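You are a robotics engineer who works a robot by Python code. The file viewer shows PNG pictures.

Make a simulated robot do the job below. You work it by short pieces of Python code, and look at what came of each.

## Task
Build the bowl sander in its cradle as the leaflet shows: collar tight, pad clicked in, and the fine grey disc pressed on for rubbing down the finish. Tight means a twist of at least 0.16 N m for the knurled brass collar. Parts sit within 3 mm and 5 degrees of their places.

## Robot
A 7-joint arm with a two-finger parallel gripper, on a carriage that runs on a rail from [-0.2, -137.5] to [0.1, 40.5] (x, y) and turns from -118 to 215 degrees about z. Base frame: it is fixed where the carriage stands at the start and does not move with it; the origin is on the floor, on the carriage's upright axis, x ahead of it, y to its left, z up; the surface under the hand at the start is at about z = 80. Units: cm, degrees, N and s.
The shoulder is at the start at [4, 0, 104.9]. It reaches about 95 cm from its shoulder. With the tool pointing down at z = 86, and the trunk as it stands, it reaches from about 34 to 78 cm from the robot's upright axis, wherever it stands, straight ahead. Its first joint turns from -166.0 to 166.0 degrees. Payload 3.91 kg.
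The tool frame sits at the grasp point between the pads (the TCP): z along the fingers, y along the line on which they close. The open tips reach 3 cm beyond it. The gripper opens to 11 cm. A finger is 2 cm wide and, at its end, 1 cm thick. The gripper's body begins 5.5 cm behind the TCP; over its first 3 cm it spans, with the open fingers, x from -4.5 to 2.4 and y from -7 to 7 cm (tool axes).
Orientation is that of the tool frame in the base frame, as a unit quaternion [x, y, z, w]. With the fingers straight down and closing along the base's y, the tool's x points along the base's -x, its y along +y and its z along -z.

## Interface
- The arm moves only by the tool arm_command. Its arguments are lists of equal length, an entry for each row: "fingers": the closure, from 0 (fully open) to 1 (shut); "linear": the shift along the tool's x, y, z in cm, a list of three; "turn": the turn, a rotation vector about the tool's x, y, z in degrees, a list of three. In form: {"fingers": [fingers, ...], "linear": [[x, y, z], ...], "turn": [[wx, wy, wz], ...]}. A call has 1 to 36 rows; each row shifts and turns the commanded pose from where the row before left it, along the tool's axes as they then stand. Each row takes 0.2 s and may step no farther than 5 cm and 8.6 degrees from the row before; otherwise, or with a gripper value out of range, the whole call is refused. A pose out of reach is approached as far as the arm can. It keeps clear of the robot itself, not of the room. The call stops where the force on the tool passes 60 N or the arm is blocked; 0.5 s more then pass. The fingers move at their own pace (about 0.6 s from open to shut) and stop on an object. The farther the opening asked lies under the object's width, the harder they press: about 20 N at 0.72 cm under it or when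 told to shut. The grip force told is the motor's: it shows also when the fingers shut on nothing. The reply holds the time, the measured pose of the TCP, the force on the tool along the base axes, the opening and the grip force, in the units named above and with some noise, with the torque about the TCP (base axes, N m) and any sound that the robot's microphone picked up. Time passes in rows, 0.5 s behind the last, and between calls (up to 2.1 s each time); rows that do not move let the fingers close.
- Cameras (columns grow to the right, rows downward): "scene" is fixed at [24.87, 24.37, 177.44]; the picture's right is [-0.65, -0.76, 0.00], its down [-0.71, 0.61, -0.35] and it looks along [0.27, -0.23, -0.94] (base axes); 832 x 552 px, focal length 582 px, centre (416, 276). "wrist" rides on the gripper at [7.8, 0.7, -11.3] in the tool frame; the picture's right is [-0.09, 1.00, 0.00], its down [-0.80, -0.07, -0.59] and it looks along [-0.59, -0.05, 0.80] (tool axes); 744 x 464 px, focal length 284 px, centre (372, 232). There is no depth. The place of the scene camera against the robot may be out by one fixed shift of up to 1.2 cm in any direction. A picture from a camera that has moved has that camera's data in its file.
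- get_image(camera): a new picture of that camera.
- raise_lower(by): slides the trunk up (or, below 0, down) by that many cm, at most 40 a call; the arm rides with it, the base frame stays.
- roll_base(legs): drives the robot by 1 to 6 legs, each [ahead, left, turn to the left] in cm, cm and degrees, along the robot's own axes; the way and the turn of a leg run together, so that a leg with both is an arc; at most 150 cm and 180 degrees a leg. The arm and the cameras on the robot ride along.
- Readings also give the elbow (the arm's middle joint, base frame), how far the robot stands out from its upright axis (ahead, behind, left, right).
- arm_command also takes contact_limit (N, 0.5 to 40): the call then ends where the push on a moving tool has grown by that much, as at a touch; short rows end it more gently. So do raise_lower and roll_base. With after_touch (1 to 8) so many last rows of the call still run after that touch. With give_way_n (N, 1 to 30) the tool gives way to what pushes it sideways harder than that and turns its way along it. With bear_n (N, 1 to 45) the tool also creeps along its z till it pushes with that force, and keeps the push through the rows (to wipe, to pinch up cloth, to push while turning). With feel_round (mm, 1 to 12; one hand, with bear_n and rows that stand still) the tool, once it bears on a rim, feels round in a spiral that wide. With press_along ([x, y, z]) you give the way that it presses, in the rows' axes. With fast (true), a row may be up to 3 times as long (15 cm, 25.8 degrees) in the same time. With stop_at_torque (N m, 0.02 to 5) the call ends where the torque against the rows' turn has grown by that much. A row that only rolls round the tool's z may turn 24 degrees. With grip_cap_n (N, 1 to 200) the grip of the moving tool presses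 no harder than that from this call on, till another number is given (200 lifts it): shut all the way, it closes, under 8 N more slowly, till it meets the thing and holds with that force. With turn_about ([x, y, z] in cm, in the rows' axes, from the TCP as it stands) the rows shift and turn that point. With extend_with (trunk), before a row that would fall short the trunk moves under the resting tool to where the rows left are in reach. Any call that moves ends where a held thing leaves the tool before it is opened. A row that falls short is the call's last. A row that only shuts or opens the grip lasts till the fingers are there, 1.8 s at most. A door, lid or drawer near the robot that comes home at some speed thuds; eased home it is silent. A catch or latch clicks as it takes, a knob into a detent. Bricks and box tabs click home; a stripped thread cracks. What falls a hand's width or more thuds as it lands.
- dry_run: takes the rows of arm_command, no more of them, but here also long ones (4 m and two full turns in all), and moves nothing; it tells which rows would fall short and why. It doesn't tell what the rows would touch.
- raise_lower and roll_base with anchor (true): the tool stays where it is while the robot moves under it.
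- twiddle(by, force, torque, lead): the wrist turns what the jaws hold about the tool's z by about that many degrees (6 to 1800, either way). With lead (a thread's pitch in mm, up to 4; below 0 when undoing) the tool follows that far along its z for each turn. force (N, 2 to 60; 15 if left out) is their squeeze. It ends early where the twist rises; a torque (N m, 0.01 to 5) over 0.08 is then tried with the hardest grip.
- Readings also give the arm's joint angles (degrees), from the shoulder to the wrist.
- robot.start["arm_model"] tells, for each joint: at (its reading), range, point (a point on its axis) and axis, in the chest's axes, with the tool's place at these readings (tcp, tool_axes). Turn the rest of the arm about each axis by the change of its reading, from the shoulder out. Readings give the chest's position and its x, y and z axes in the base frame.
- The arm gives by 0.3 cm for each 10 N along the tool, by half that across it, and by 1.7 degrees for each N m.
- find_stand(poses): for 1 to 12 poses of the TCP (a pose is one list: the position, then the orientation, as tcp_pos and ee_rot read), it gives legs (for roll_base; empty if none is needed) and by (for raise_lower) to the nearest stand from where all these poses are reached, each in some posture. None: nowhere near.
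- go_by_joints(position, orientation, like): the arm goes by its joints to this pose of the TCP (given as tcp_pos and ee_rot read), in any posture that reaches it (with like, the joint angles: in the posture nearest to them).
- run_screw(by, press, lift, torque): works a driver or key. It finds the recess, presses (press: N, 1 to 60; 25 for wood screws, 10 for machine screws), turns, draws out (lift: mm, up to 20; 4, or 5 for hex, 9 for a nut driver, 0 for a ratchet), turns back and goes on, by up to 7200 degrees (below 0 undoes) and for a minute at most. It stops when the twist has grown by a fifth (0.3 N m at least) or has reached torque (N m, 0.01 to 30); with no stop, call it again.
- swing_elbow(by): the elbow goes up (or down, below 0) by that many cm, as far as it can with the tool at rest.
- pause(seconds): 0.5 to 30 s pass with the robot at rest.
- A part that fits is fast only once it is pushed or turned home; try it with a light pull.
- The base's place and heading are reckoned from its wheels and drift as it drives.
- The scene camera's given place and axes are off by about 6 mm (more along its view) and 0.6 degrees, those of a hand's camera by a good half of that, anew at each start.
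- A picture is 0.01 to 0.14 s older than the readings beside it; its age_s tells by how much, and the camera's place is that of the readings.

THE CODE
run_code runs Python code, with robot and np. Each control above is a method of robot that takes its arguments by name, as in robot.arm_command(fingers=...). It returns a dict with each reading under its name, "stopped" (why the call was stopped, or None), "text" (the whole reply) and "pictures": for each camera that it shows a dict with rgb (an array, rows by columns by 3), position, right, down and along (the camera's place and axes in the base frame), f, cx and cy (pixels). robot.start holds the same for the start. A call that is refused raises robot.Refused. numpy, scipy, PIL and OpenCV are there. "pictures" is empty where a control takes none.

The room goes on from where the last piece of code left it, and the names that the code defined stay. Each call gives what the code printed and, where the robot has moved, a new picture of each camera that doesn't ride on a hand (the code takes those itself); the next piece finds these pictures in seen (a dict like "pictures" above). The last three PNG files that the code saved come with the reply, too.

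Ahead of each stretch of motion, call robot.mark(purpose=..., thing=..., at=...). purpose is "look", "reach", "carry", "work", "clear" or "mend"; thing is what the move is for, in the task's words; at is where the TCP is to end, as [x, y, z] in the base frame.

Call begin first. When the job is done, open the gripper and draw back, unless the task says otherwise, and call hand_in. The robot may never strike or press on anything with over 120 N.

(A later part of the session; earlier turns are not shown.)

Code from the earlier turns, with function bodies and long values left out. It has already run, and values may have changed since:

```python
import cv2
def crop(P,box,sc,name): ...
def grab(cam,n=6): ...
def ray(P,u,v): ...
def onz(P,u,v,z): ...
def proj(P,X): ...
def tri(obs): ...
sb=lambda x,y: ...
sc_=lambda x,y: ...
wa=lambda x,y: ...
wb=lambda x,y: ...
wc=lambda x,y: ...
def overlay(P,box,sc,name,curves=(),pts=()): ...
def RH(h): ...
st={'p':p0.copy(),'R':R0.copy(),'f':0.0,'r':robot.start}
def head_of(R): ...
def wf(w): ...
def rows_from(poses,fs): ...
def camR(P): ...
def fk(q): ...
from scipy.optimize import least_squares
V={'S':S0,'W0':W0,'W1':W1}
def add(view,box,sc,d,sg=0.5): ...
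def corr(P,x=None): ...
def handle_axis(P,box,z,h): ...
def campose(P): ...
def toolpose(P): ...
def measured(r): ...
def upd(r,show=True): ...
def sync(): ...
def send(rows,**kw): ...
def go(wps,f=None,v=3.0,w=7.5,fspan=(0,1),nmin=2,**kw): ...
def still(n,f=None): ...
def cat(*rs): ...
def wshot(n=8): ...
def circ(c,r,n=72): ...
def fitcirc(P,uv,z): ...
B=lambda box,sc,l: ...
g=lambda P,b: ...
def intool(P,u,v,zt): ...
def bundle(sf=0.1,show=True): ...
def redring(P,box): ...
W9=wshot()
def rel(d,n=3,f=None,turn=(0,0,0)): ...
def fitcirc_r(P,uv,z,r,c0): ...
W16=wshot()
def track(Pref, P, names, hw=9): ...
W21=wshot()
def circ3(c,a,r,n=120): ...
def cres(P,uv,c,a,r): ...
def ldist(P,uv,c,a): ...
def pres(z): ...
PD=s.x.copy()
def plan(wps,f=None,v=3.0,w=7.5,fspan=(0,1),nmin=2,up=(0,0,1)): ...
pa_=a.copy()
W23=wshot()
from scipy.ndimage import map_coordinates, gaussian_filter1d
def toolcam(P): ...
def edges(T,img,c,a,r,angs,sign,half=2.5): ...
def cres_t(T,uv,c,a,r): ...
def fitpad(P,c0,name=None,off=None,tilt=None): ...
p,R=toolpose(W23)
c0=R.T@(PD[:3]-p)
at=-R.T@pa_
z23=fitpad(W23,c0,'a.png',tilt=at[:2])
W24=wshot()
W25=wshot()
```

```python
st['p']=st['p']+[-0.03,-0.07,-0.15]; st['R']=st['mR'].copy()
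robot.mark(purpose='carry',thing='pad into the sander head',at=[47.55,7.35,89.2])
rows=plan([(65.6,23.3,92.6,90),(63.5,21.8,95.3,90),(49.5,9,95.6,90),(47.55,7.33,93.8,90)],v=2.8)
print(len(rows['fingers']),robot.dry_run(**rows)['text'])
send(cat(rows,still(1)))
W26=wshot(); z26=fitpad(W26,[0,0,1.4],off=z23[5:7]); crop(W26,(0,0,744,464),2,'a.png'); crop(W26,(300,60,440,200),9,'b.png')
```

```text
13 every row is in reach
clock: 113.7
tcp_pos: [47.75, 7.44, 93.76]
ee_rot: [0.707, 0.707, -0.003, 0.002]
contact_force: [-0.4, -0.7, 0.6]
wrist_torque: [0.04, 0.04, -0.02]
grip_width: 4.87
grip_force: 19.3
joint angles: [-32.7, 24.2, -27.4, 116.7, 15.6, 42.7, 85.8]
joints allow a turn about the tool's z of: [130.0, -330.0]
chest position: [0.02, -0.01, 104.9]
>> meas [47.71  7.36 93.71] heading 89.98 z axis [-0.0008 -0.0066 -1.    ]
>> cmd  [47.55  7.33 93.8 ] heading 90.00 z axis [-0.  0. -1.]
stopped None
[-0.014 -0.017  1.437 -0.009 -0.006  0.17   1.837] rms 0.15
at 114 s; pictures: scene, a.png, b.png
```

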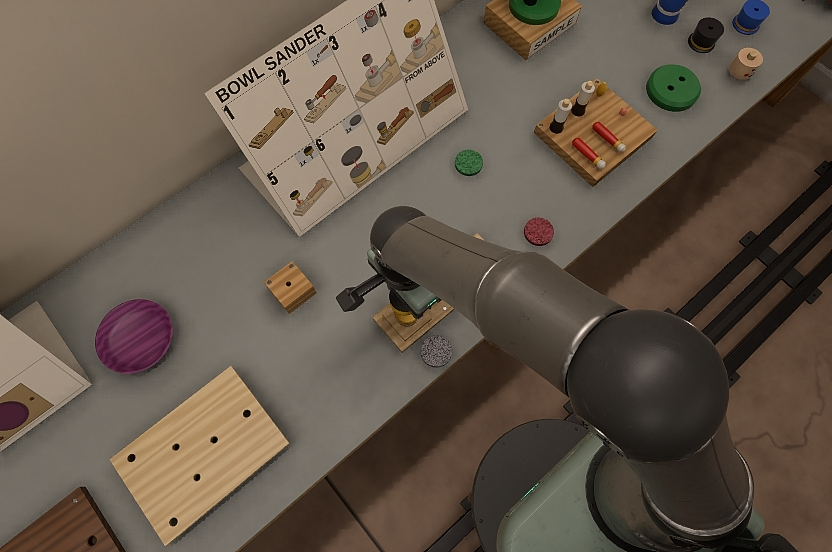

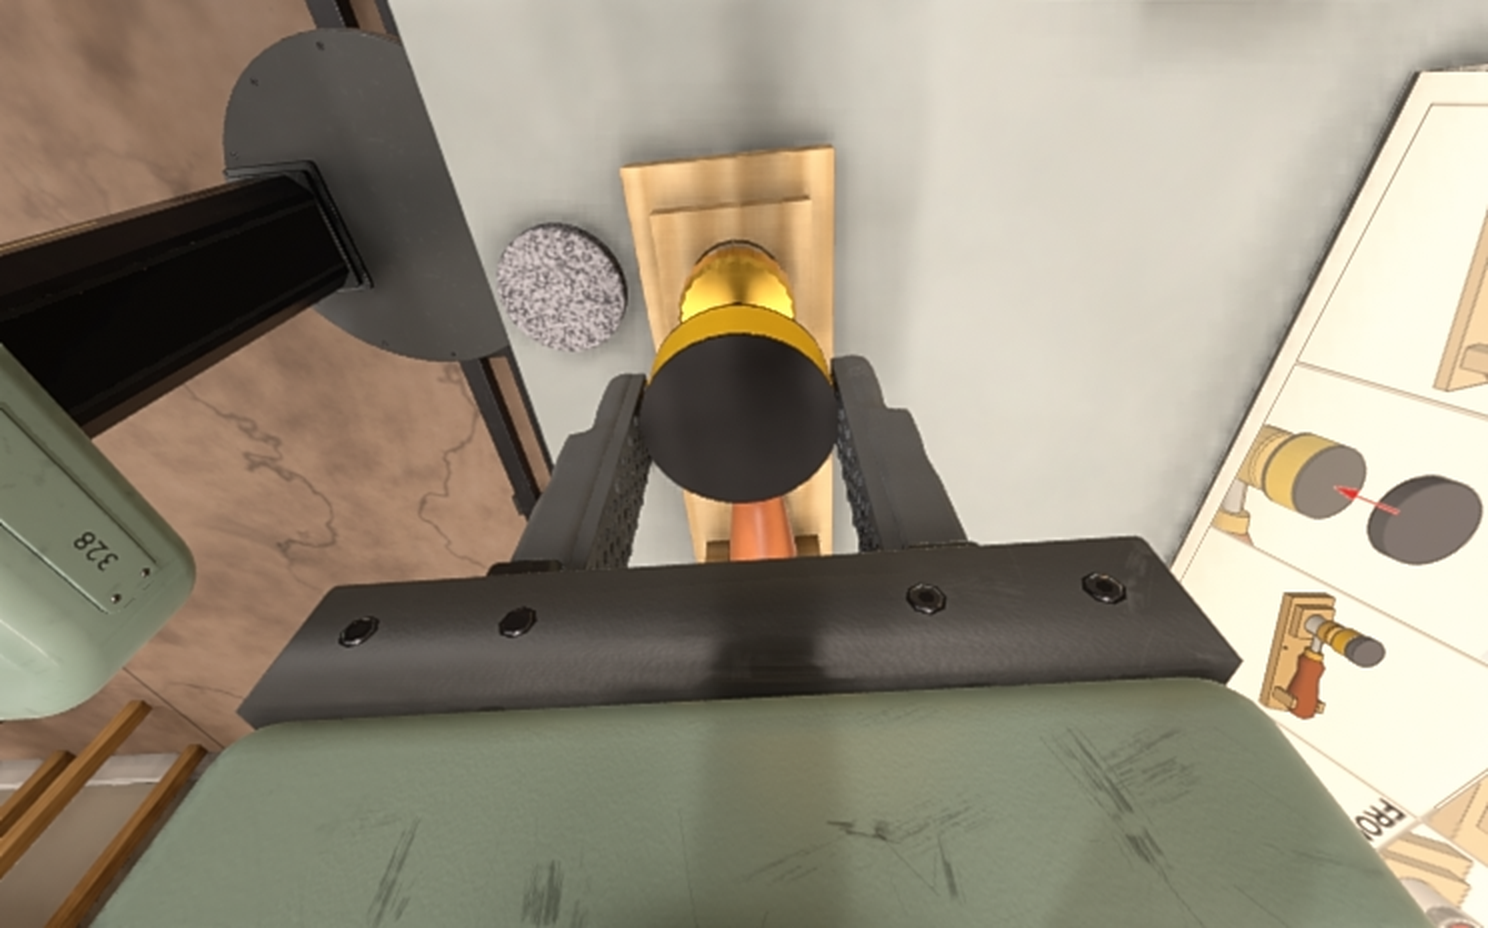

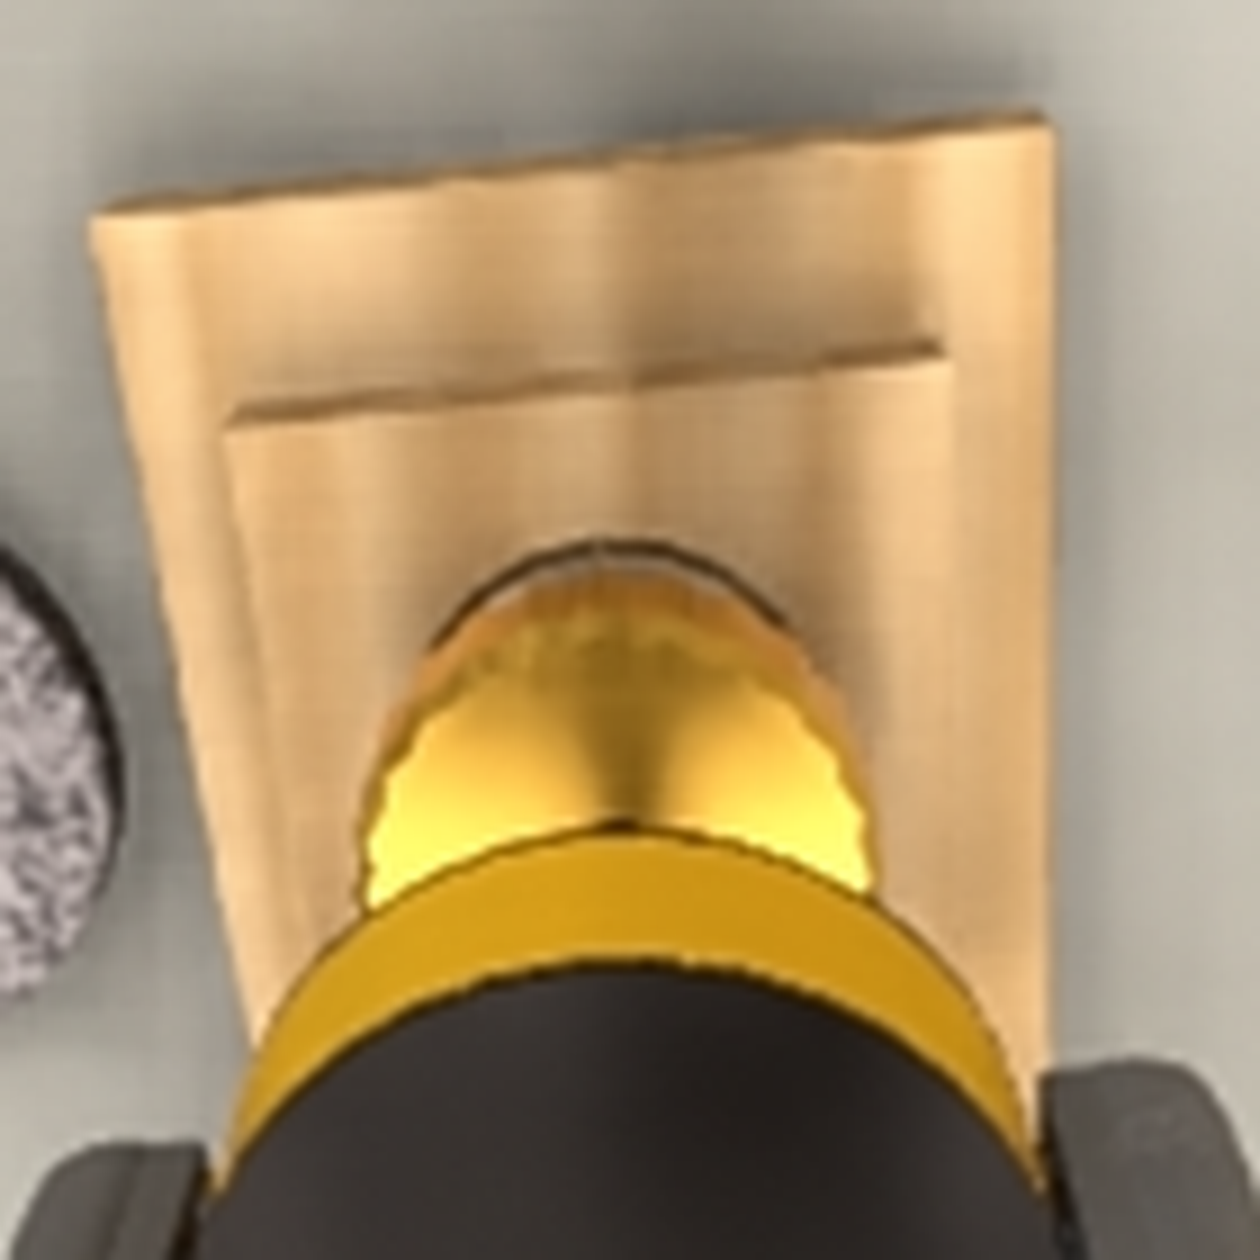

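```python
V['W26']=W26
add('W26',(300,60),9,dict(cNp=(87,215),cFp=(1055,124),bNp=(221,431),bFp=(952,358)),0.4)
X=bundle(show=['hole','bNp','bFp','cNp','cFp'])
p,R=toolpose(W26); print('hole',R.T@(X['hole']-p))
print('hole edge',intool(W26,300+620/9,60+815/9,p[2]-85.03))
c,e=fitcirc(W26,B((300,60),9,[(366,890),(370,830),(400,760),(450,700),(770,690),(822,745),(858,820),(868,880)]),85.03);print(c,R.T@(np.r_[c[:2],85.03]-p))
c,e=fitcirc_r(W26,B((300,60),9,[(366,890),(370,830),(400,760),(450,700),(770,690),(822,745),(858,820),(868,880)]),85.03,2.02,c[:2]);print(c,R.T@(np.r_[c[:2],85.03]-p))
print(fitcirc(W21,B((280,72),7,[(558,925),(630,863),(705,925),(632,993)]),85.03))
print(cv2.phaseCorrelate(g(W25,(335,156,405,180)),g(W26,(335,156,405,180))))
```

```text
cal [-0.09  0.15  0.5   0.07  0.15 -0.04  0.4  -0.12 -0.53  0.23  0.22  0.22  0.02  0.01  0.93  3.  ]
sd  [0.04 0.04 0.05 0.09 0.11 0.1  0.56 0.49 0.3  0.27 0.33 0.14 0.1  0.1  0.02 0.01]
cost 41.51524155097922 372
{'W0': array([ 0.01, -0.01, -0.  , -0.03,  0.02, -0.02]), 'W1': array([-0.03,  0.01, -0.  ,  0.  ,  0.02,  0.02]), 'W2': array([ 0.  , -0.05, -0.01,  0.  , -0.01,  0.04]), 'W4': array([-0.07, -0.06, -0.05, -0.01, -0.01, -0.01]), 'W5': array([ 0.05,  0.04, -0.01,  0.01, -0.01, -0.01]), 'W7': array([-0.03, -0.04,  0.07, -0.02, -0.03, -0.01]), 'W9': array([ 0.03,  0.01, -0.01,  0.  , -0.01, -0.01]), 'W10': array([ 0.04,  0.05,  0.01,  0.01, -0.01, -0.  ]), 'W14': array([-0.14, -0.03, -0.  , -0.  ,  0.01, -0.02]), 'W15': array([-0.07, -0.07, -0.03, -0.  ,  0.01,  0.01]), 'W16': array([ 0.03,  0.01,  0.06, -0.02, -0.01, -0.01]), 'W13': array([ 0.01,  0.06, -0.02,  0.01, -0.01, -0.01]), 'W22': array([-0.  ,  0.02,  0.02, -0.  ,  0.01,  0.01]), 'W21': array([0.06, 0.02, 0.02, 0.  , 0.  , 0.05]), 'W26': array([ 0.02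,  0.01, -0.03, -0.  , -0.01,  0.01])}
bFp [50.53 10.37 81.97] [0.03 0.03 0.06] [('W2', [0.1, -0.0]), ('S', [-0.2, -0.6]), ('W4', [0.0, -0.3]), ('W9', [0.3, 0.0]), ('W10', [0.1, -0.1]), ('W14', [-0.3, 0.0]), ('W22', [-0.2, 0.2]), ('W21', [-0.1, -0.2]), ('W26', [-0.3, 0.1])]
bNp [44.53 10.37 82.  ] [0.03 0.03 0.07] [('S', [-0.1, -0.0]), ('W0', [0.8, -0.4]), ('W9', [-0.3, 0.1]), ('W10', [-0.2, 0.5]), ('W16', [-0.1, 0.1]), ('W13', [0.2, -0.2]), ('W21', [0.3, -0.4]), ('W26', [0.1, -0.3])]
cFp [51.49 11.85 80.98] [0.03 0.03 0.06] [('S', [-0.0, -0.5]), ('W0', [-0.4, -0.1]), ('W1', [-0.0, -0.3]), ('W2', [-0.0, 0.2]), ('W4', [-0.2, 0.0]), ('W9', [-0.1, 0.0]), ('W10', [0.0, -0.0]), ('W14', [0.0, -0.5]), ('W22', [0.1, 0.4]), ('W26', [-0.0, -0.2])]
cNp [43.57 11.85 80.96] [0.03 0.04 0.06] [('S', [-0.3, -0.5]), ('W0', [0.1, -0.2]), ('W1', [0.1, 0.0]), ('W2', [-0.1, -0.3]), ('W9', [0.2, -0.1]), ('W10', [0.1, -0.3]), ('W16', [0.1, 0.0]), ('W21', [-1.9, 1.0]), ('W26', [0.3, 0.3])]
hole [47.57  7.37 85.04] [0.07 0.12 0.21] [('W22', [-0.1, 0.0]), ('W21', [0.0, -0.0])]
hole [ 0.06 -0.15  8.64]
hole edge [ 0.64 -0.08  8.65]
[47.55  7.31  1.99] [ 0.   -0.17  8.65]
[47.55  7.26] [-0.05 -0.17  8.65]
(array([47.56,  7.37,  0.57]), np.float64(0.007111357567025971))
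((-0.3363880840299487, 0.31641815609379265), 0.8121815202412782)
at 114 s; pictures: none, as the robot has not moved
```

```python
send(cat(rel([0.02,-0.09,0.4],2,turn=[0,0.28,0]),rel([0,0,1.2],7),rel([0,0,3.1],11)),contact_limit=6)
W27=wshot(); z27=fitpad(W27,[0,0,1.4],off=z23[5:7]); crop(W27,(280,72,460,262),7,'b.png')
```

```text
clock: 116.2
tcp_pos: [47.65, 7.37, 92.47]
ee_rot: [0.706, 0.708, 0.002, -0.002]
contact_force: [0.3, -0.4, -0.5]
wrist_torque: [-0.02, 0.02, 0.0]
grip_width: 4.87
grip_force: 19.7
joint angles: [-31.5, 25.3, -26.3, 117.3, 17.2, 41.1, 84.2]
joints allow a turn about the tool's z of: [130.0, -330.0]
chest position: [0.01, -0.02, 104.89]
stopped in row 10: the force on the tool changed by as much as was asked; the commanded pose now lies on the row's line, as far along as the tool got
>> meas [47.62  7.36 92.49] heading 90.09 z axis [-0.0014  0.0051 -1.    ]
>> cmd  [47.46  7.37 89.1 ] heading 90.00 z axis [-0.      0.0049 -1.    ]
stopped stopped in row 10: the force on the tool changed by as much as was asked; the commanded pose now lies on the row's line, as far along as the tool got
[ 0.003 -0.017  1.408 -0.005 -0.006  0.17   1.837] rms 0.15
at 116 s; pictures: scene, b.png
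```

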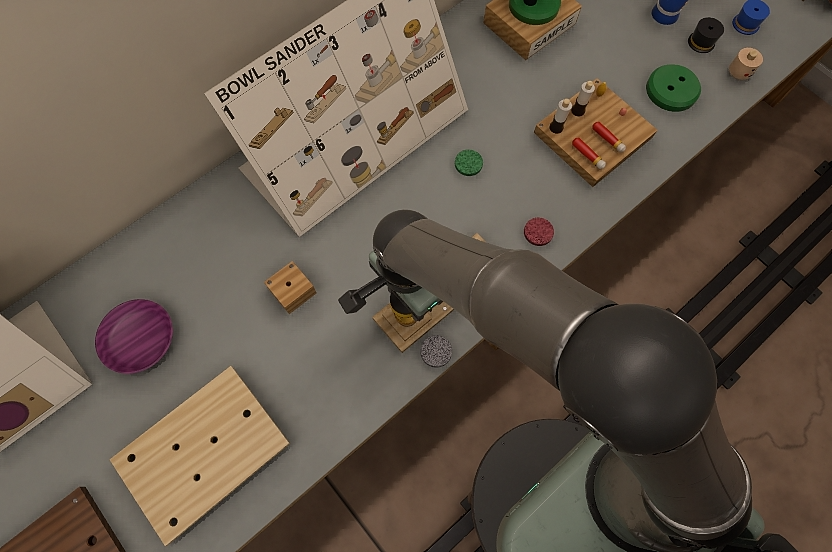

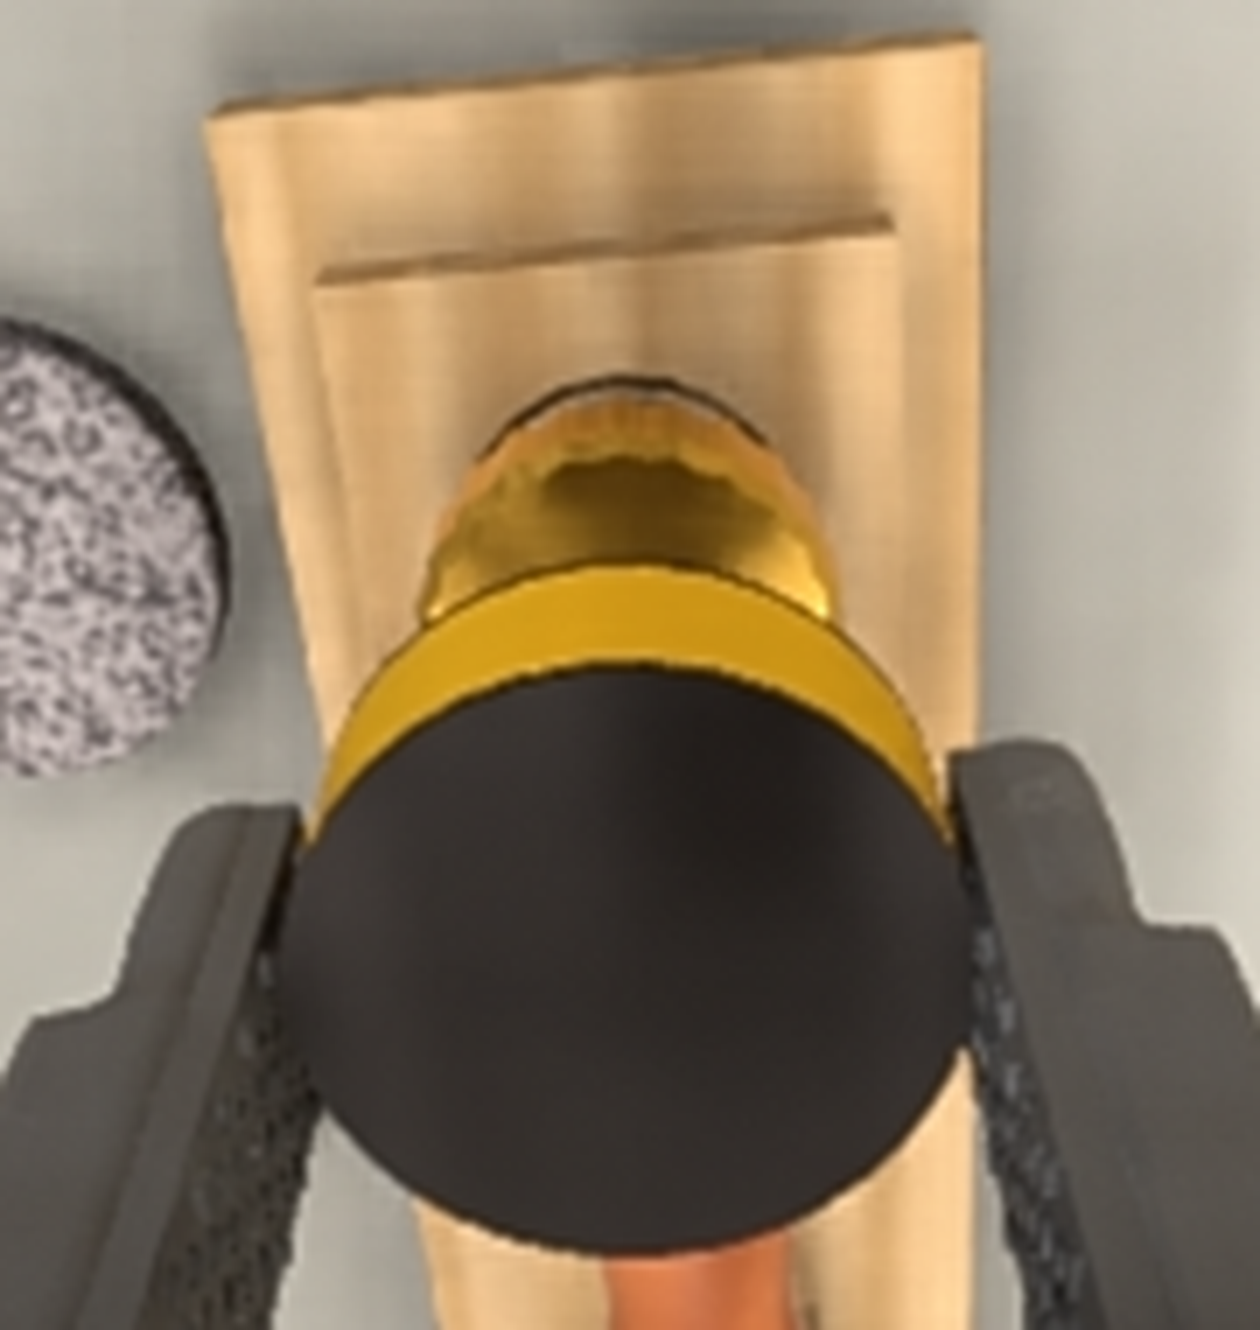

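```python
o=track(W26,W27,['bNp','bFp','cNp','cFp']);print(o)
p,R=toolpose(W27); print('hole in tool',R.T@(X['hole']+np.r_[o[:,:2].mean(0),-.5]-p))
a=np.r_[z27[3:5],1];print('tip',z27[:3]+a*6.41)
```

```text
[[ 0.    0.    0.98]
 [-0.02  0.02  0.98]
 [-0.02 -0.02  0.97]
 [-0.04  0.02  0.99]]
hole in tool [-0.02 -0.06  7.95]
tip [-0.03 -0.05  7.82]
at 116 s; pictures: none, as the robot has not moved
```

```python
robot.mark(purpose='work',thing='click the pad in',at=[47.57,7.36,89.2])
send(still(3),bear_n=20,feel_round=1.5)
W28=wshot(); z28=fitpad(W28,[0,0,1.4],off=z23[5:7]); crop(W28,(280,72,460,262),7,'b.png')
```

```text
clock: 121.0
tcp_pos: [47.43, 7.29, 89.23]
ee_rot: [0.706, 0.708, 0.0, 0.002]
contact_force: [0.4, -0.7, 0.6]
mean force: [-0.11, -1.43, 3.2]
wrist_torque: [0.03, 0.06, 0.02]
grip_width: 4.87
grip_force: 19.5
joint angles: [-30.1, 28.8, -24.4, 118.7, 19.5, 36.0, 82.3]
joints allow a turn about the tool's z of: [130.0, -330.0]
the tool went since the first touch: [-0.02, -0.02, -0.08]
chest position: [0.02, -0.02, 104.86]
heard: snap
stopped in row 3: it sank and bears again, or is held from two sides; the commanded pose is now the measured one
>> meas [47.47  7.33 89.18] heading 90.18 z axis [ 0.0048 -0.0023 -1.    ]
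>> cmd  [47.62  7.36 92.49] heading 90.09 z axis [-0.0014  0.0051 -1.    ]
stopped stopped in row 3: it sank and bears again, or is held from two sides; the commanded pose is now the measured one
[ 0.013 -0.016  1.386 -0.006 -0.005  0.17   1.837] rms 0.11
at 121 s; pictures: scene, b.png
```

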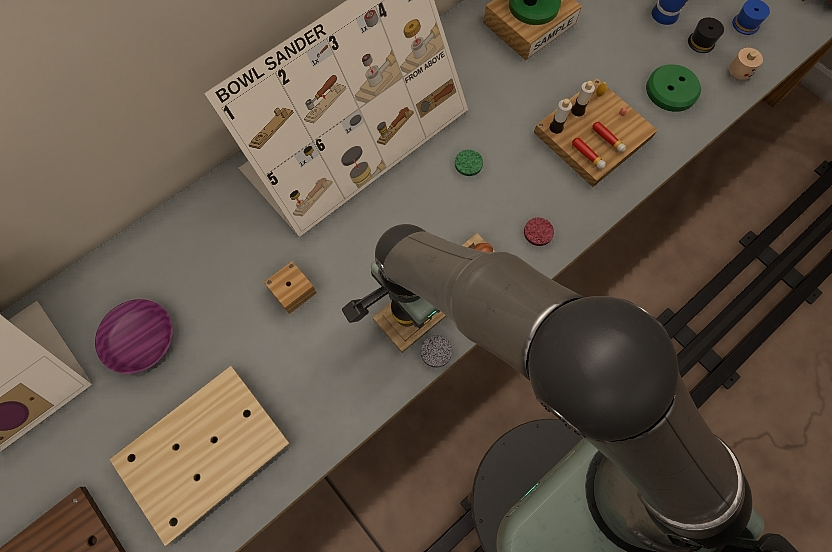

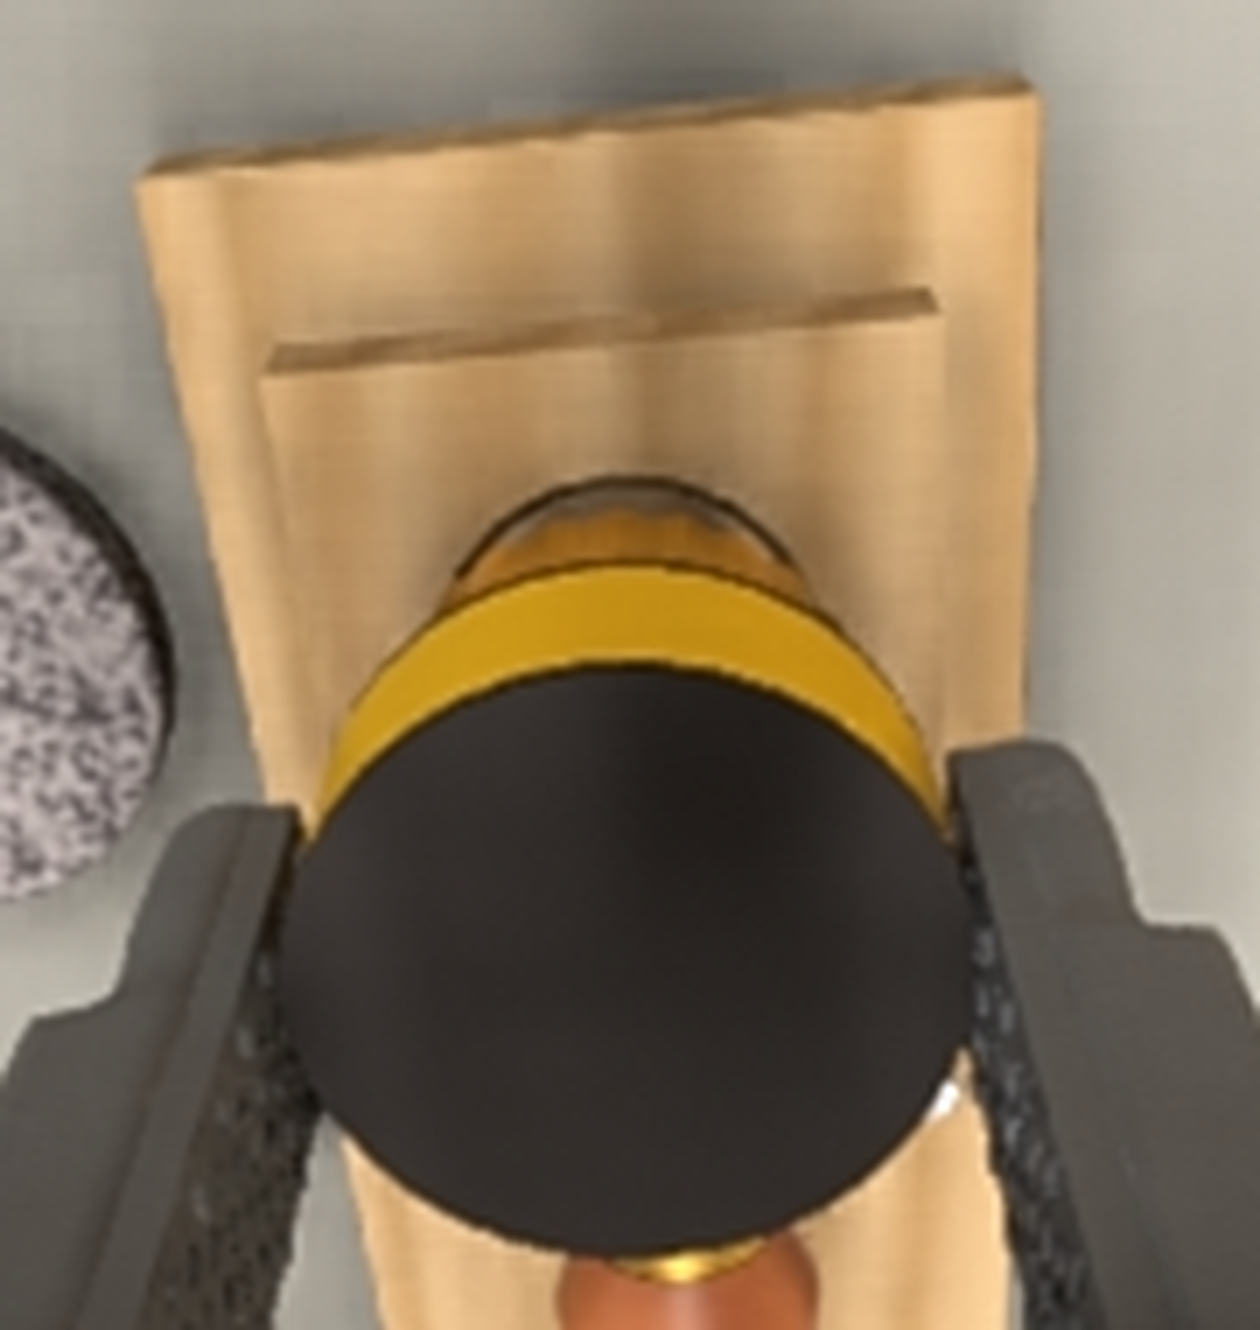

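```python
robot.mark(purpose='work',thing='light pull on the pad',at=[47.47,7.33,89.6])
send(cat(rel([0,0,-0.42],3),still(3)),contact_limit=5)
W29=wshot(); crop(W29,(280,72,460,262),7,'b.png')
A=np.hstack([W28['rgb'][130:285,330:410],W29['rgb'][130:285,330:410]]); crop(A,(0,0,160,155),8,'a.png')
```

```text
clock: 122.4
tcp_pos: [47.53, 7.36, 89.41]
ee_rot: [0.706, 0.708, 0.0, 0.002]
contact_force: [-0.6, -0.6, -2.7]
mean force: [-0.6, -1.74, -3.48]
wrist_torque: [0.09, 0.04, -0.04]
grip_width: 4.87
grip_force: 18.8
joint angles: [-30.3, 28.5, -24.6, 118.6, 19.3, 36.4, 82.4]
joints allow a turn about the tool's z of: [130.0, -330.0]
chest position: [0.02, -0.03, 104.9]
>> meas [47.51  7.37 89.43] heading 90.26 z axis [ 0.0047 -0.002  -1.    ]
>> cmd  [47.47  7.33 89.6 ] heading 90.18 z axis [ 0.0048 -0.0023 -1.    ]
stopped None
at 122 s; pictures: scene, b.png, a.png
```

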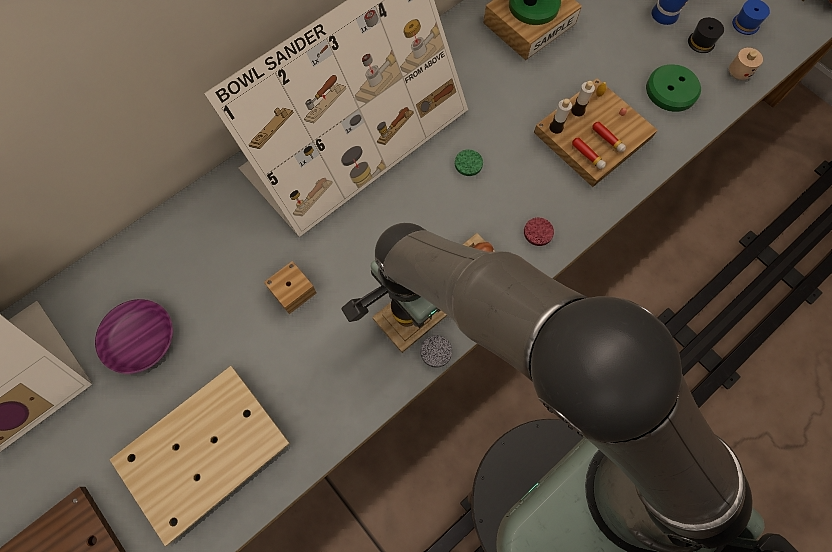

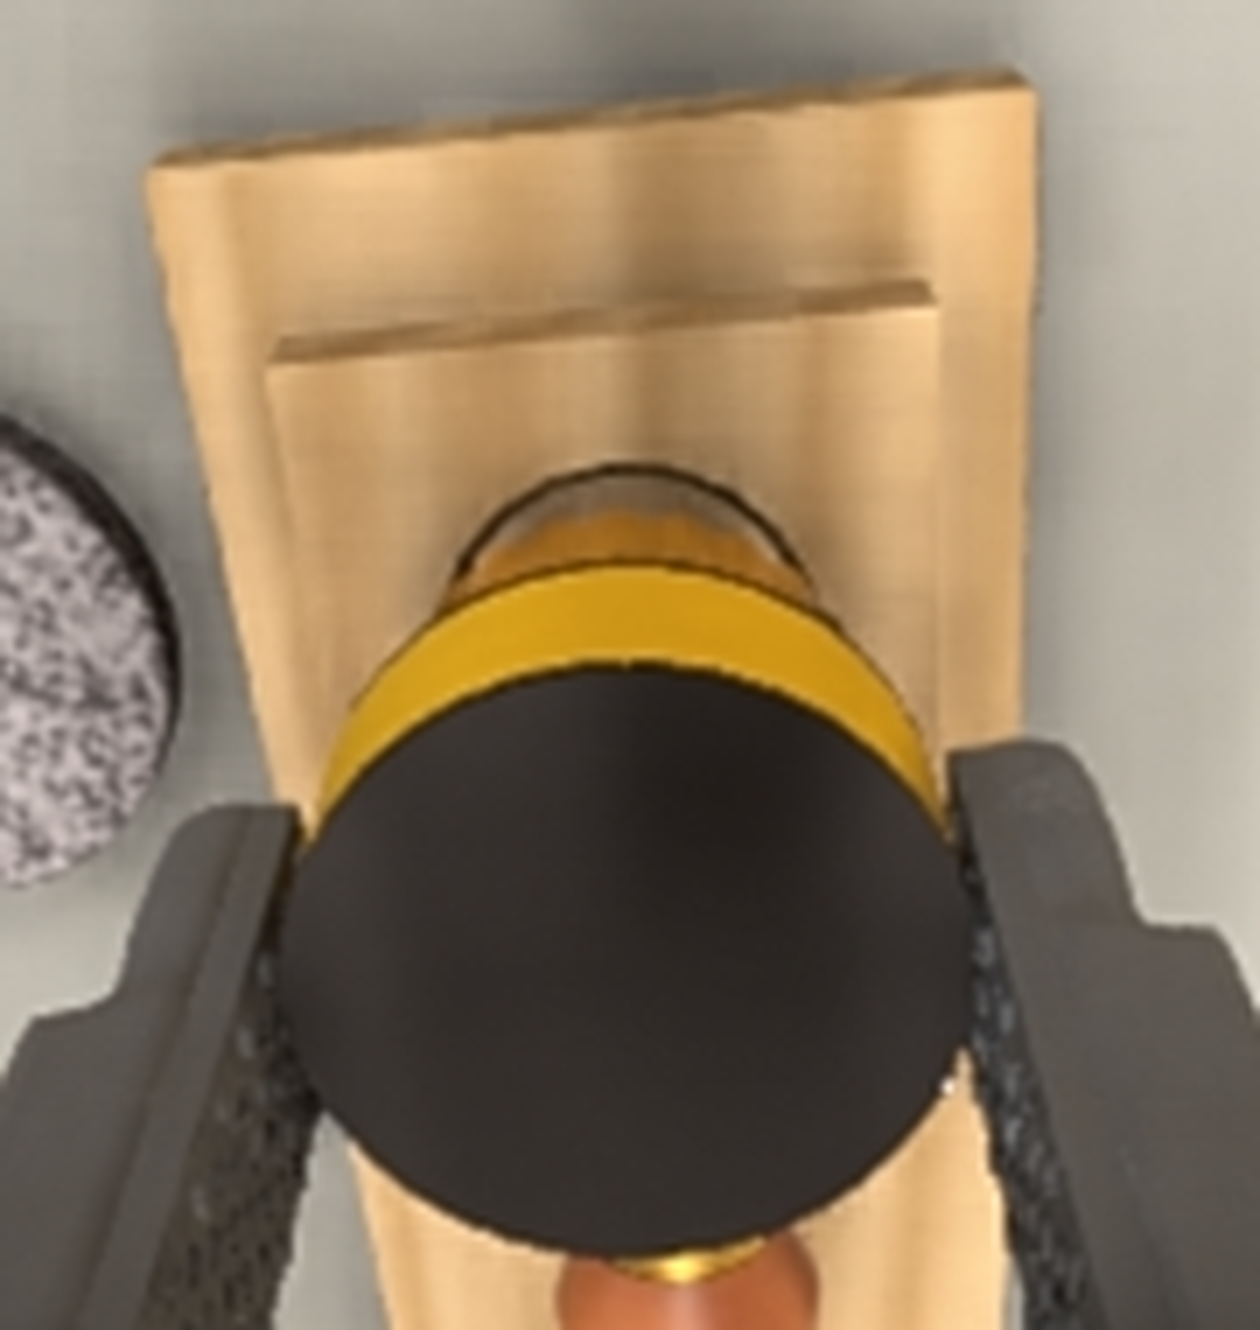

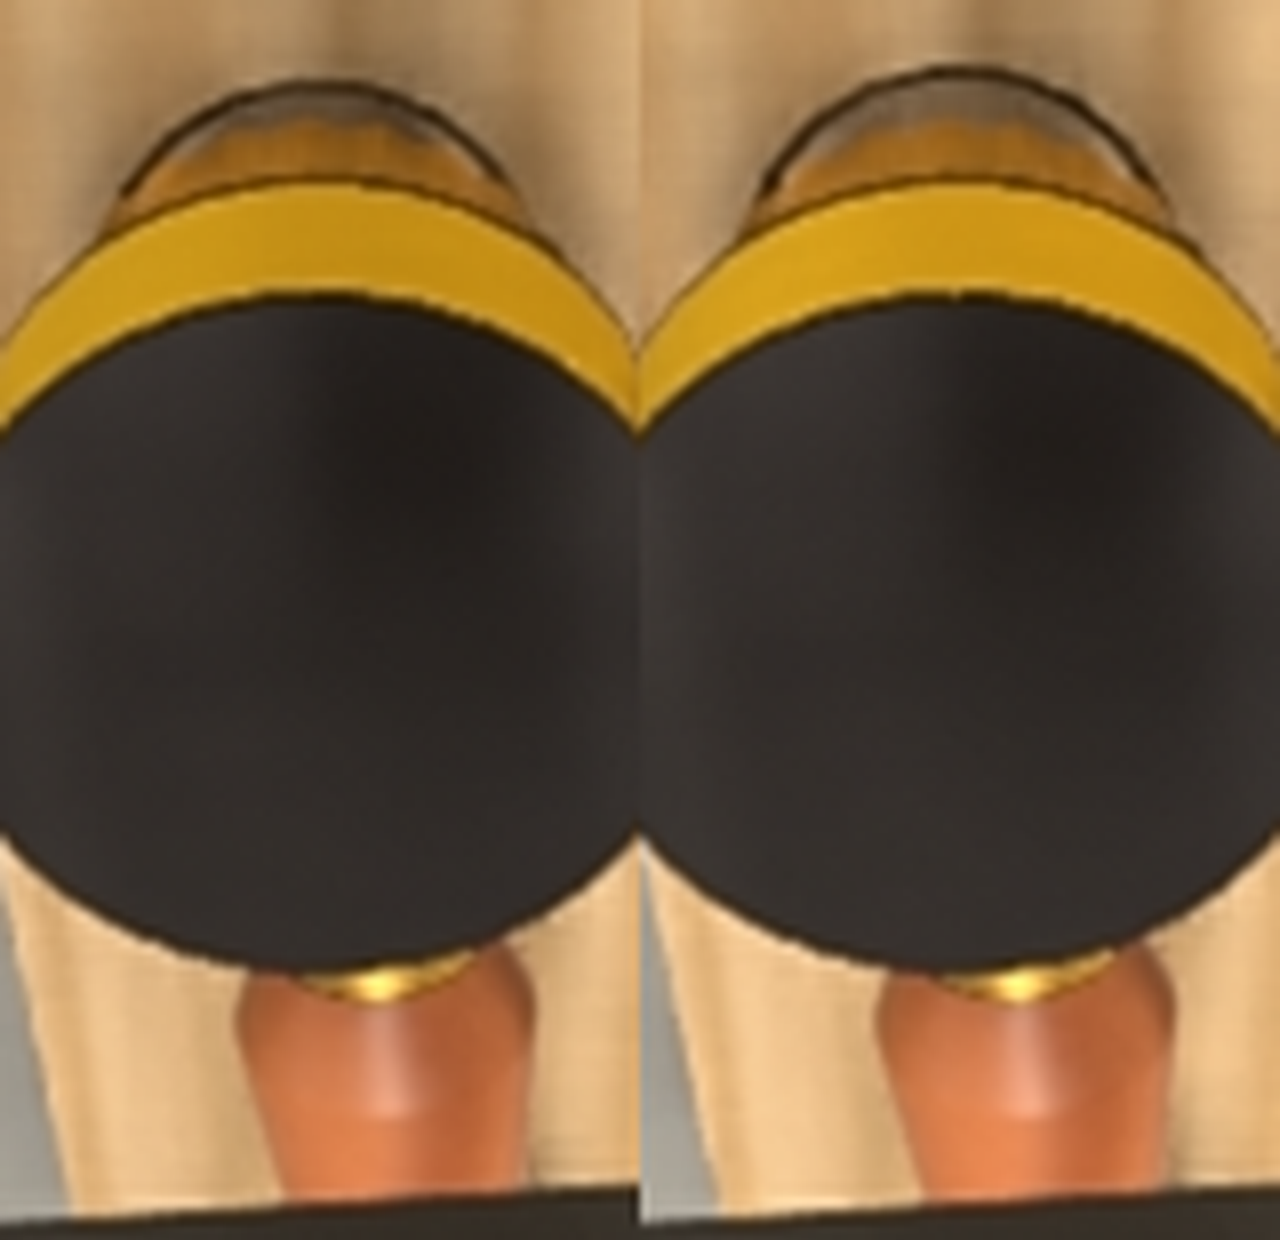

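```python
send(cat(rel([0,0,0.44],3),still(1),still(1,wf(5.6)),still(2,wf(6.8))))
robot.mark(purpose='reach',thing='fine grey disc',at=[39.93,7.28,83.45])
st['R']=st['mR'].copy()
rows=plan([(47.3,7.33,92,96),(43.2,7.3,93,140),(40.0,7.28,90.5,177),(39.93,7.28,86,180)],f=wf(6.8),v=2.2,w=8.0)
print(len(rows['fingers']),robot.dry_run(**rows)['text'])
send(cat(rows,still(1)))
W30=wshot(); crop(W30,(0,0,744,464),2,'a.png'); crop(W30,(280,110,460,270),7,'b.png')
```

```text
clock: 124.3
tcp_pos: [47.62, 7.5, 89.07]
ee_rot: [0.705, 0.709, 0.0, 0.002]
contact_force: [1.0, 0.3, 0.2]
mean force: [-0.43, -0.39, 0.55]
wrist_torque: [0.03, 0.03, 0.03]
grip_width: 6.79
grip_force: 0.2
joint angles: [-30.1, 29.2, -24.4, 118.4, 19.6, 36.2, 82.3]
joints allow a turn about the tool's z of: [130.0, -330.0]
chest position: [0.01, -0.02, 104.9]
>> meas [47.59  7.42 89.01] heading 90.20 z axis [ 0.0016 -0.0032 -1.    ]
>> cmd  [47.47  7.33 89.16] heading 90.18 z axis [ 0.0048 -0.0023 -1.    ]
stopped None
15 every row is in reach
clock: 127.7
tcp_pos: [40.13, 7.45, 86.13]
ee_rot: [0.001, 1.0, -0.002, 0.002]
contact_force: [0.4, -0.4, 0.3]
wrist_torque: [-0.01, 0.03, 0.01]
grip_width: 6.79
grip_force: 0.0
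joint angles: [-16.3, 24.1, -5.2, 132.5, 4.7, 23.3, 7.3]
joints allow a turn about the tool's z of: [220.0, -250.0]
chest position: [0.02, -0.02, 104.9]
>> meas [40.1   7.37 86.09] heading 179.92 z axis [ 0.005  -0.0037 -1.    ]
>> cmd  [39.93  7.28 86.  ] heading 180.00 z axis [ 0.  0. -1.]
stopped None
at 128 s; pictures: scene, a.png, b.png
```

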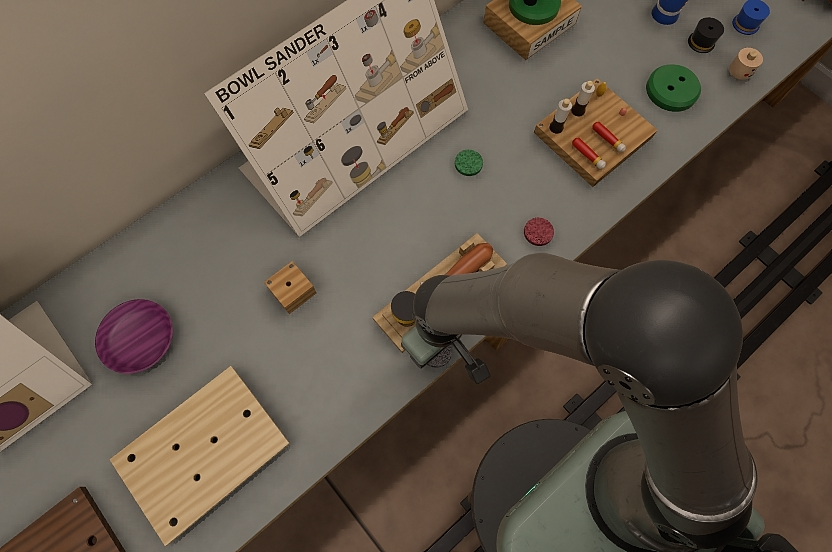

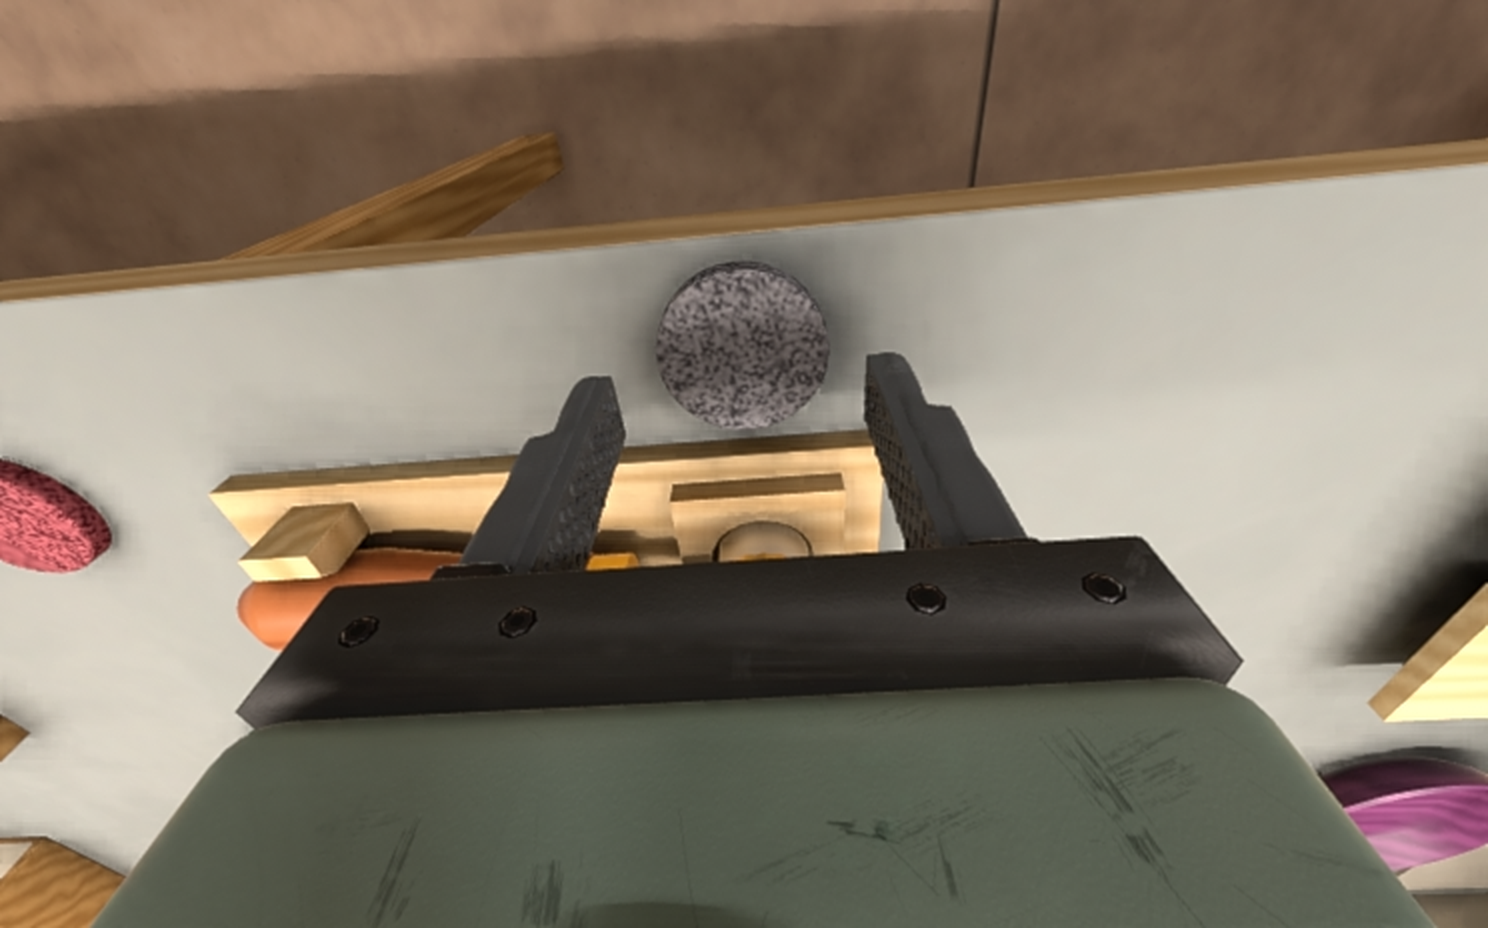

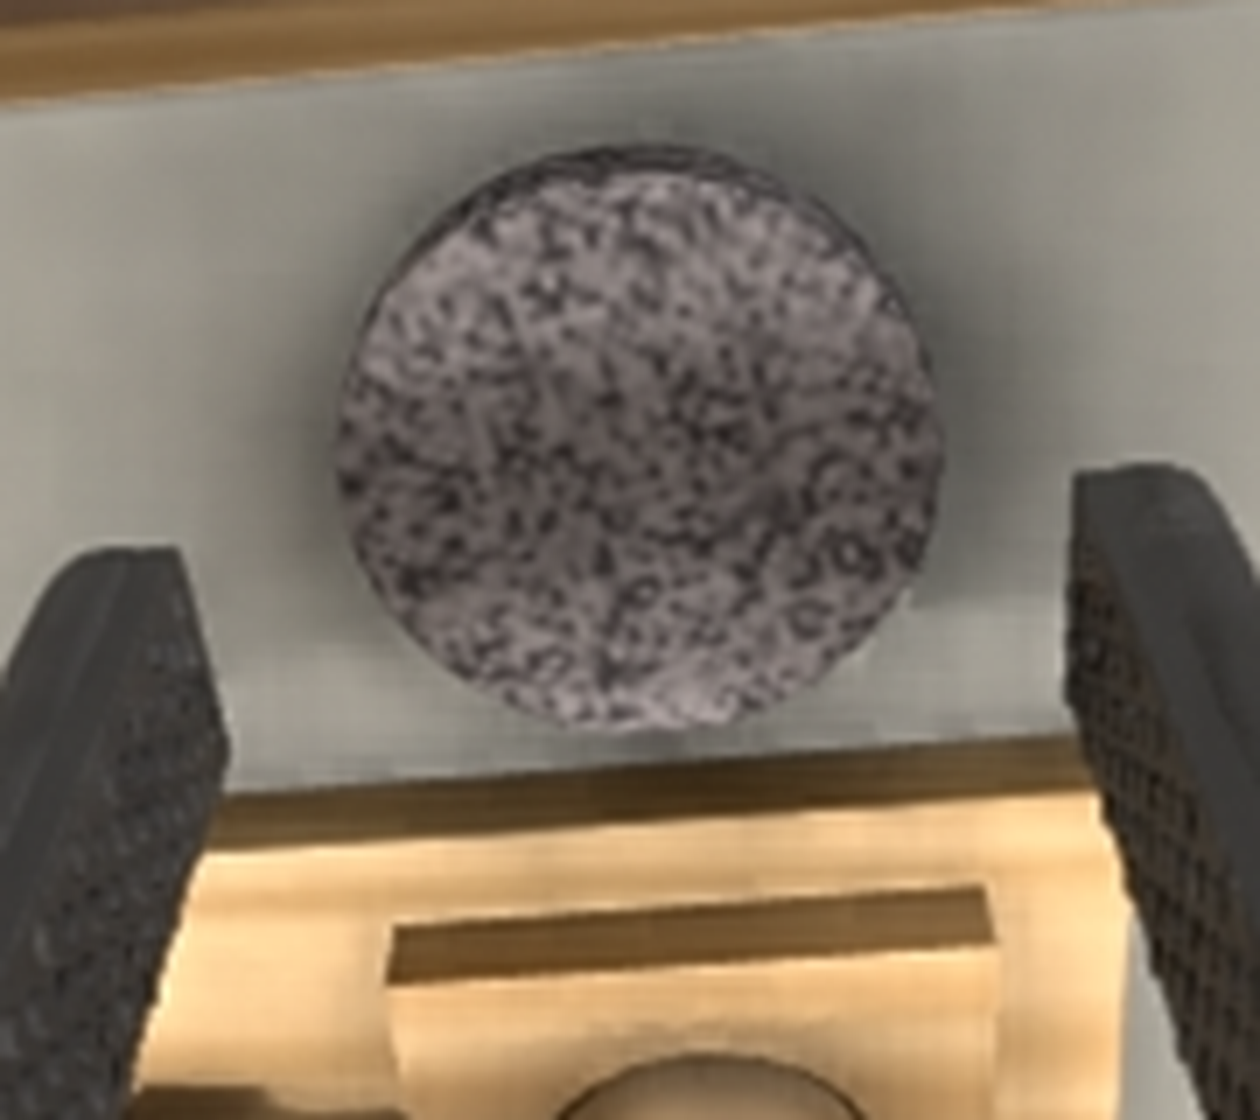

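```python
V['W30']=W30
add('W30',(280,110),7,dict(bNm=(384,988),bNp=(1000,942)),0.4); add('W30',(0,0),2,dict(cNm=(208,494)),0.8)
X=bundle(show=['grey','bNp','bNm'])
d30=B((280,110),7,[(334,465),(372,600),(480,692),(640,731),(790,695),(893,603),(944,460),(905,310),(800,212),(640,171),(500,205),(385,300)])
d16=B((0,0),2,[(621,65),(640,128),(680,165),(725,176),(775,158),(808,115),(820,50)])
d26=B((0,0),2,[(497,280),(510,320),(570,351),(610,334),(624,297),(600,247),(550,226),(512,243)])
d9=B((0,0),2,[(470,303),(490,352),(548,379),(595,357),(609,320),(585,268),(533,245),(487,264)])
s=least_squares(lambda z:np.concatenate([cres(P,l,z[:3],np.array([0,0,1.]),z[3]) for P,l in((W30,d30),(W16,d16),(W26,d26),(W9,d9))]),[39.93,7.28,80.7,2.7]);print(s.x,np.std(s.fun));DS=s.x
p,R=toolpose(W30); c,e=fitcirc(W30,d30,DS[2]); print(c,e,R.T@(np.r_[c[:2],DS[2]]-p), p)
for z in(79.9,80,80.1): print(z,np.linalg.norm(onz(corr(W30),280+640/7,110+142/7,z)[:2]-c[:2]))
```

```text
cal [-0.09  0.14  0.49  0.05  0.17 -0.    0.42 -0.11 -0.53  0.23  0.22  0.19  0.02  0.01  0.93  3.  ]
sd  [0.04 0.04 0.06 0.08 0.11 0.09 0.56 0.49 0.3  0.27 0.33 0.14 0.1  0.1  0.02 0.01]
cost 43.11191153689793 384
{'W0': array([ 0.01,  0.  , -0.01, -0.03,  0.02, -0.02]), 'W1': array([-0.03,  0.02, -0.  ,  0.01,  0.02,  0.02]), 'W2': array([ 0.  , -0.04, -0.  ,  0.  , -0.01,  0.03]), 'W4': array([-0.07, -0.06, -0.05, -0.01, -0.  , -0.01]), 'W5': array([ 0.05,  0.04, -0.01,  0.01, -0.01, -0.01]), 'W7': array([-0.01, -0.04,  0.08, -0.02, -0.03, -0.01]), 'W9': array([ 0.03,  0.02, -0.01,  0.  , -0.01, -0.01]), 'W10': array([ 0.04,  0.06,  0.01,  0.01, -0.01, -0.  ]), 'W14': array([-0.12, -0.02,  0.  , -0.  ,  0.01, -0.02]), 'W15': array([-0.05, -0.07, -0.02, -0.  ,  0.  ,  0.01]), 'W16': array([ 0.04,  0.02,  0.07, -0.02, -0.01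, -0.  ]), 'W13': array([ 0.01,  0.06, -0.02,  0.01, -0.01, -0.01]), 'W22': array([ 0.  ,  0.02,  0.02, -0.  ,  0.01,  0.01]), 'W21': array([0.06, 0.03, 0.02, 0.  , 0.  , 0.05]), 'W26': array([ 0.02,  0.01, -0.03, -0.  , -0.01,  0.01]), 'W30': array([-0.03, -0.08, -0.02, -0.  ,  0.01, -0.02])}
bNm [44.56  4.39 82.  ] [0.03 0.03 0.06] [('S', [-0.1, -0.3]), ('W0', [-0.1, -0.0]), ('W1', [0.2, 0.3]), ('W2', [0.1, -0.1]), ('W16', [0.1, 0.2]), ('W30', [-0.1, -0.3])]
bNp [44.54 10.38 82.  ] [0.03 0.03 0.06] [('S', [-0.1, 0.0]), ('W0', [0.7, -0.4]), ('W9', [-0.3, 0.1]), ('W10', [-0.2, 0.4]), ('W16', [-0.1, -0.0]), ('W13', [0.2, -0.3]), ('W21', [0.3, -0.5]), ('W26', [0.1, -0.3]), ('W30', [-0.1, 0.1])]
grey [39.91  7.29 80.71] [0.05 0.09 0.15] [('S', [0.2, 0.2]), ('W0', [-0.5, 0.1]), ('W1', [0.4, 0.2])]
[39.99  7.32 80.69  2.69] 0.8388440087027573
[40.    7.3   2.69] 0.024972900636652563 [0.09 0.04 5.38] [40.06  7.28 86.07]
79.9 2.6851358031694366
80 2.715521140636392
80.1 2.745906536259426
at 128 s; pictures: none, as the robot has not moved
```

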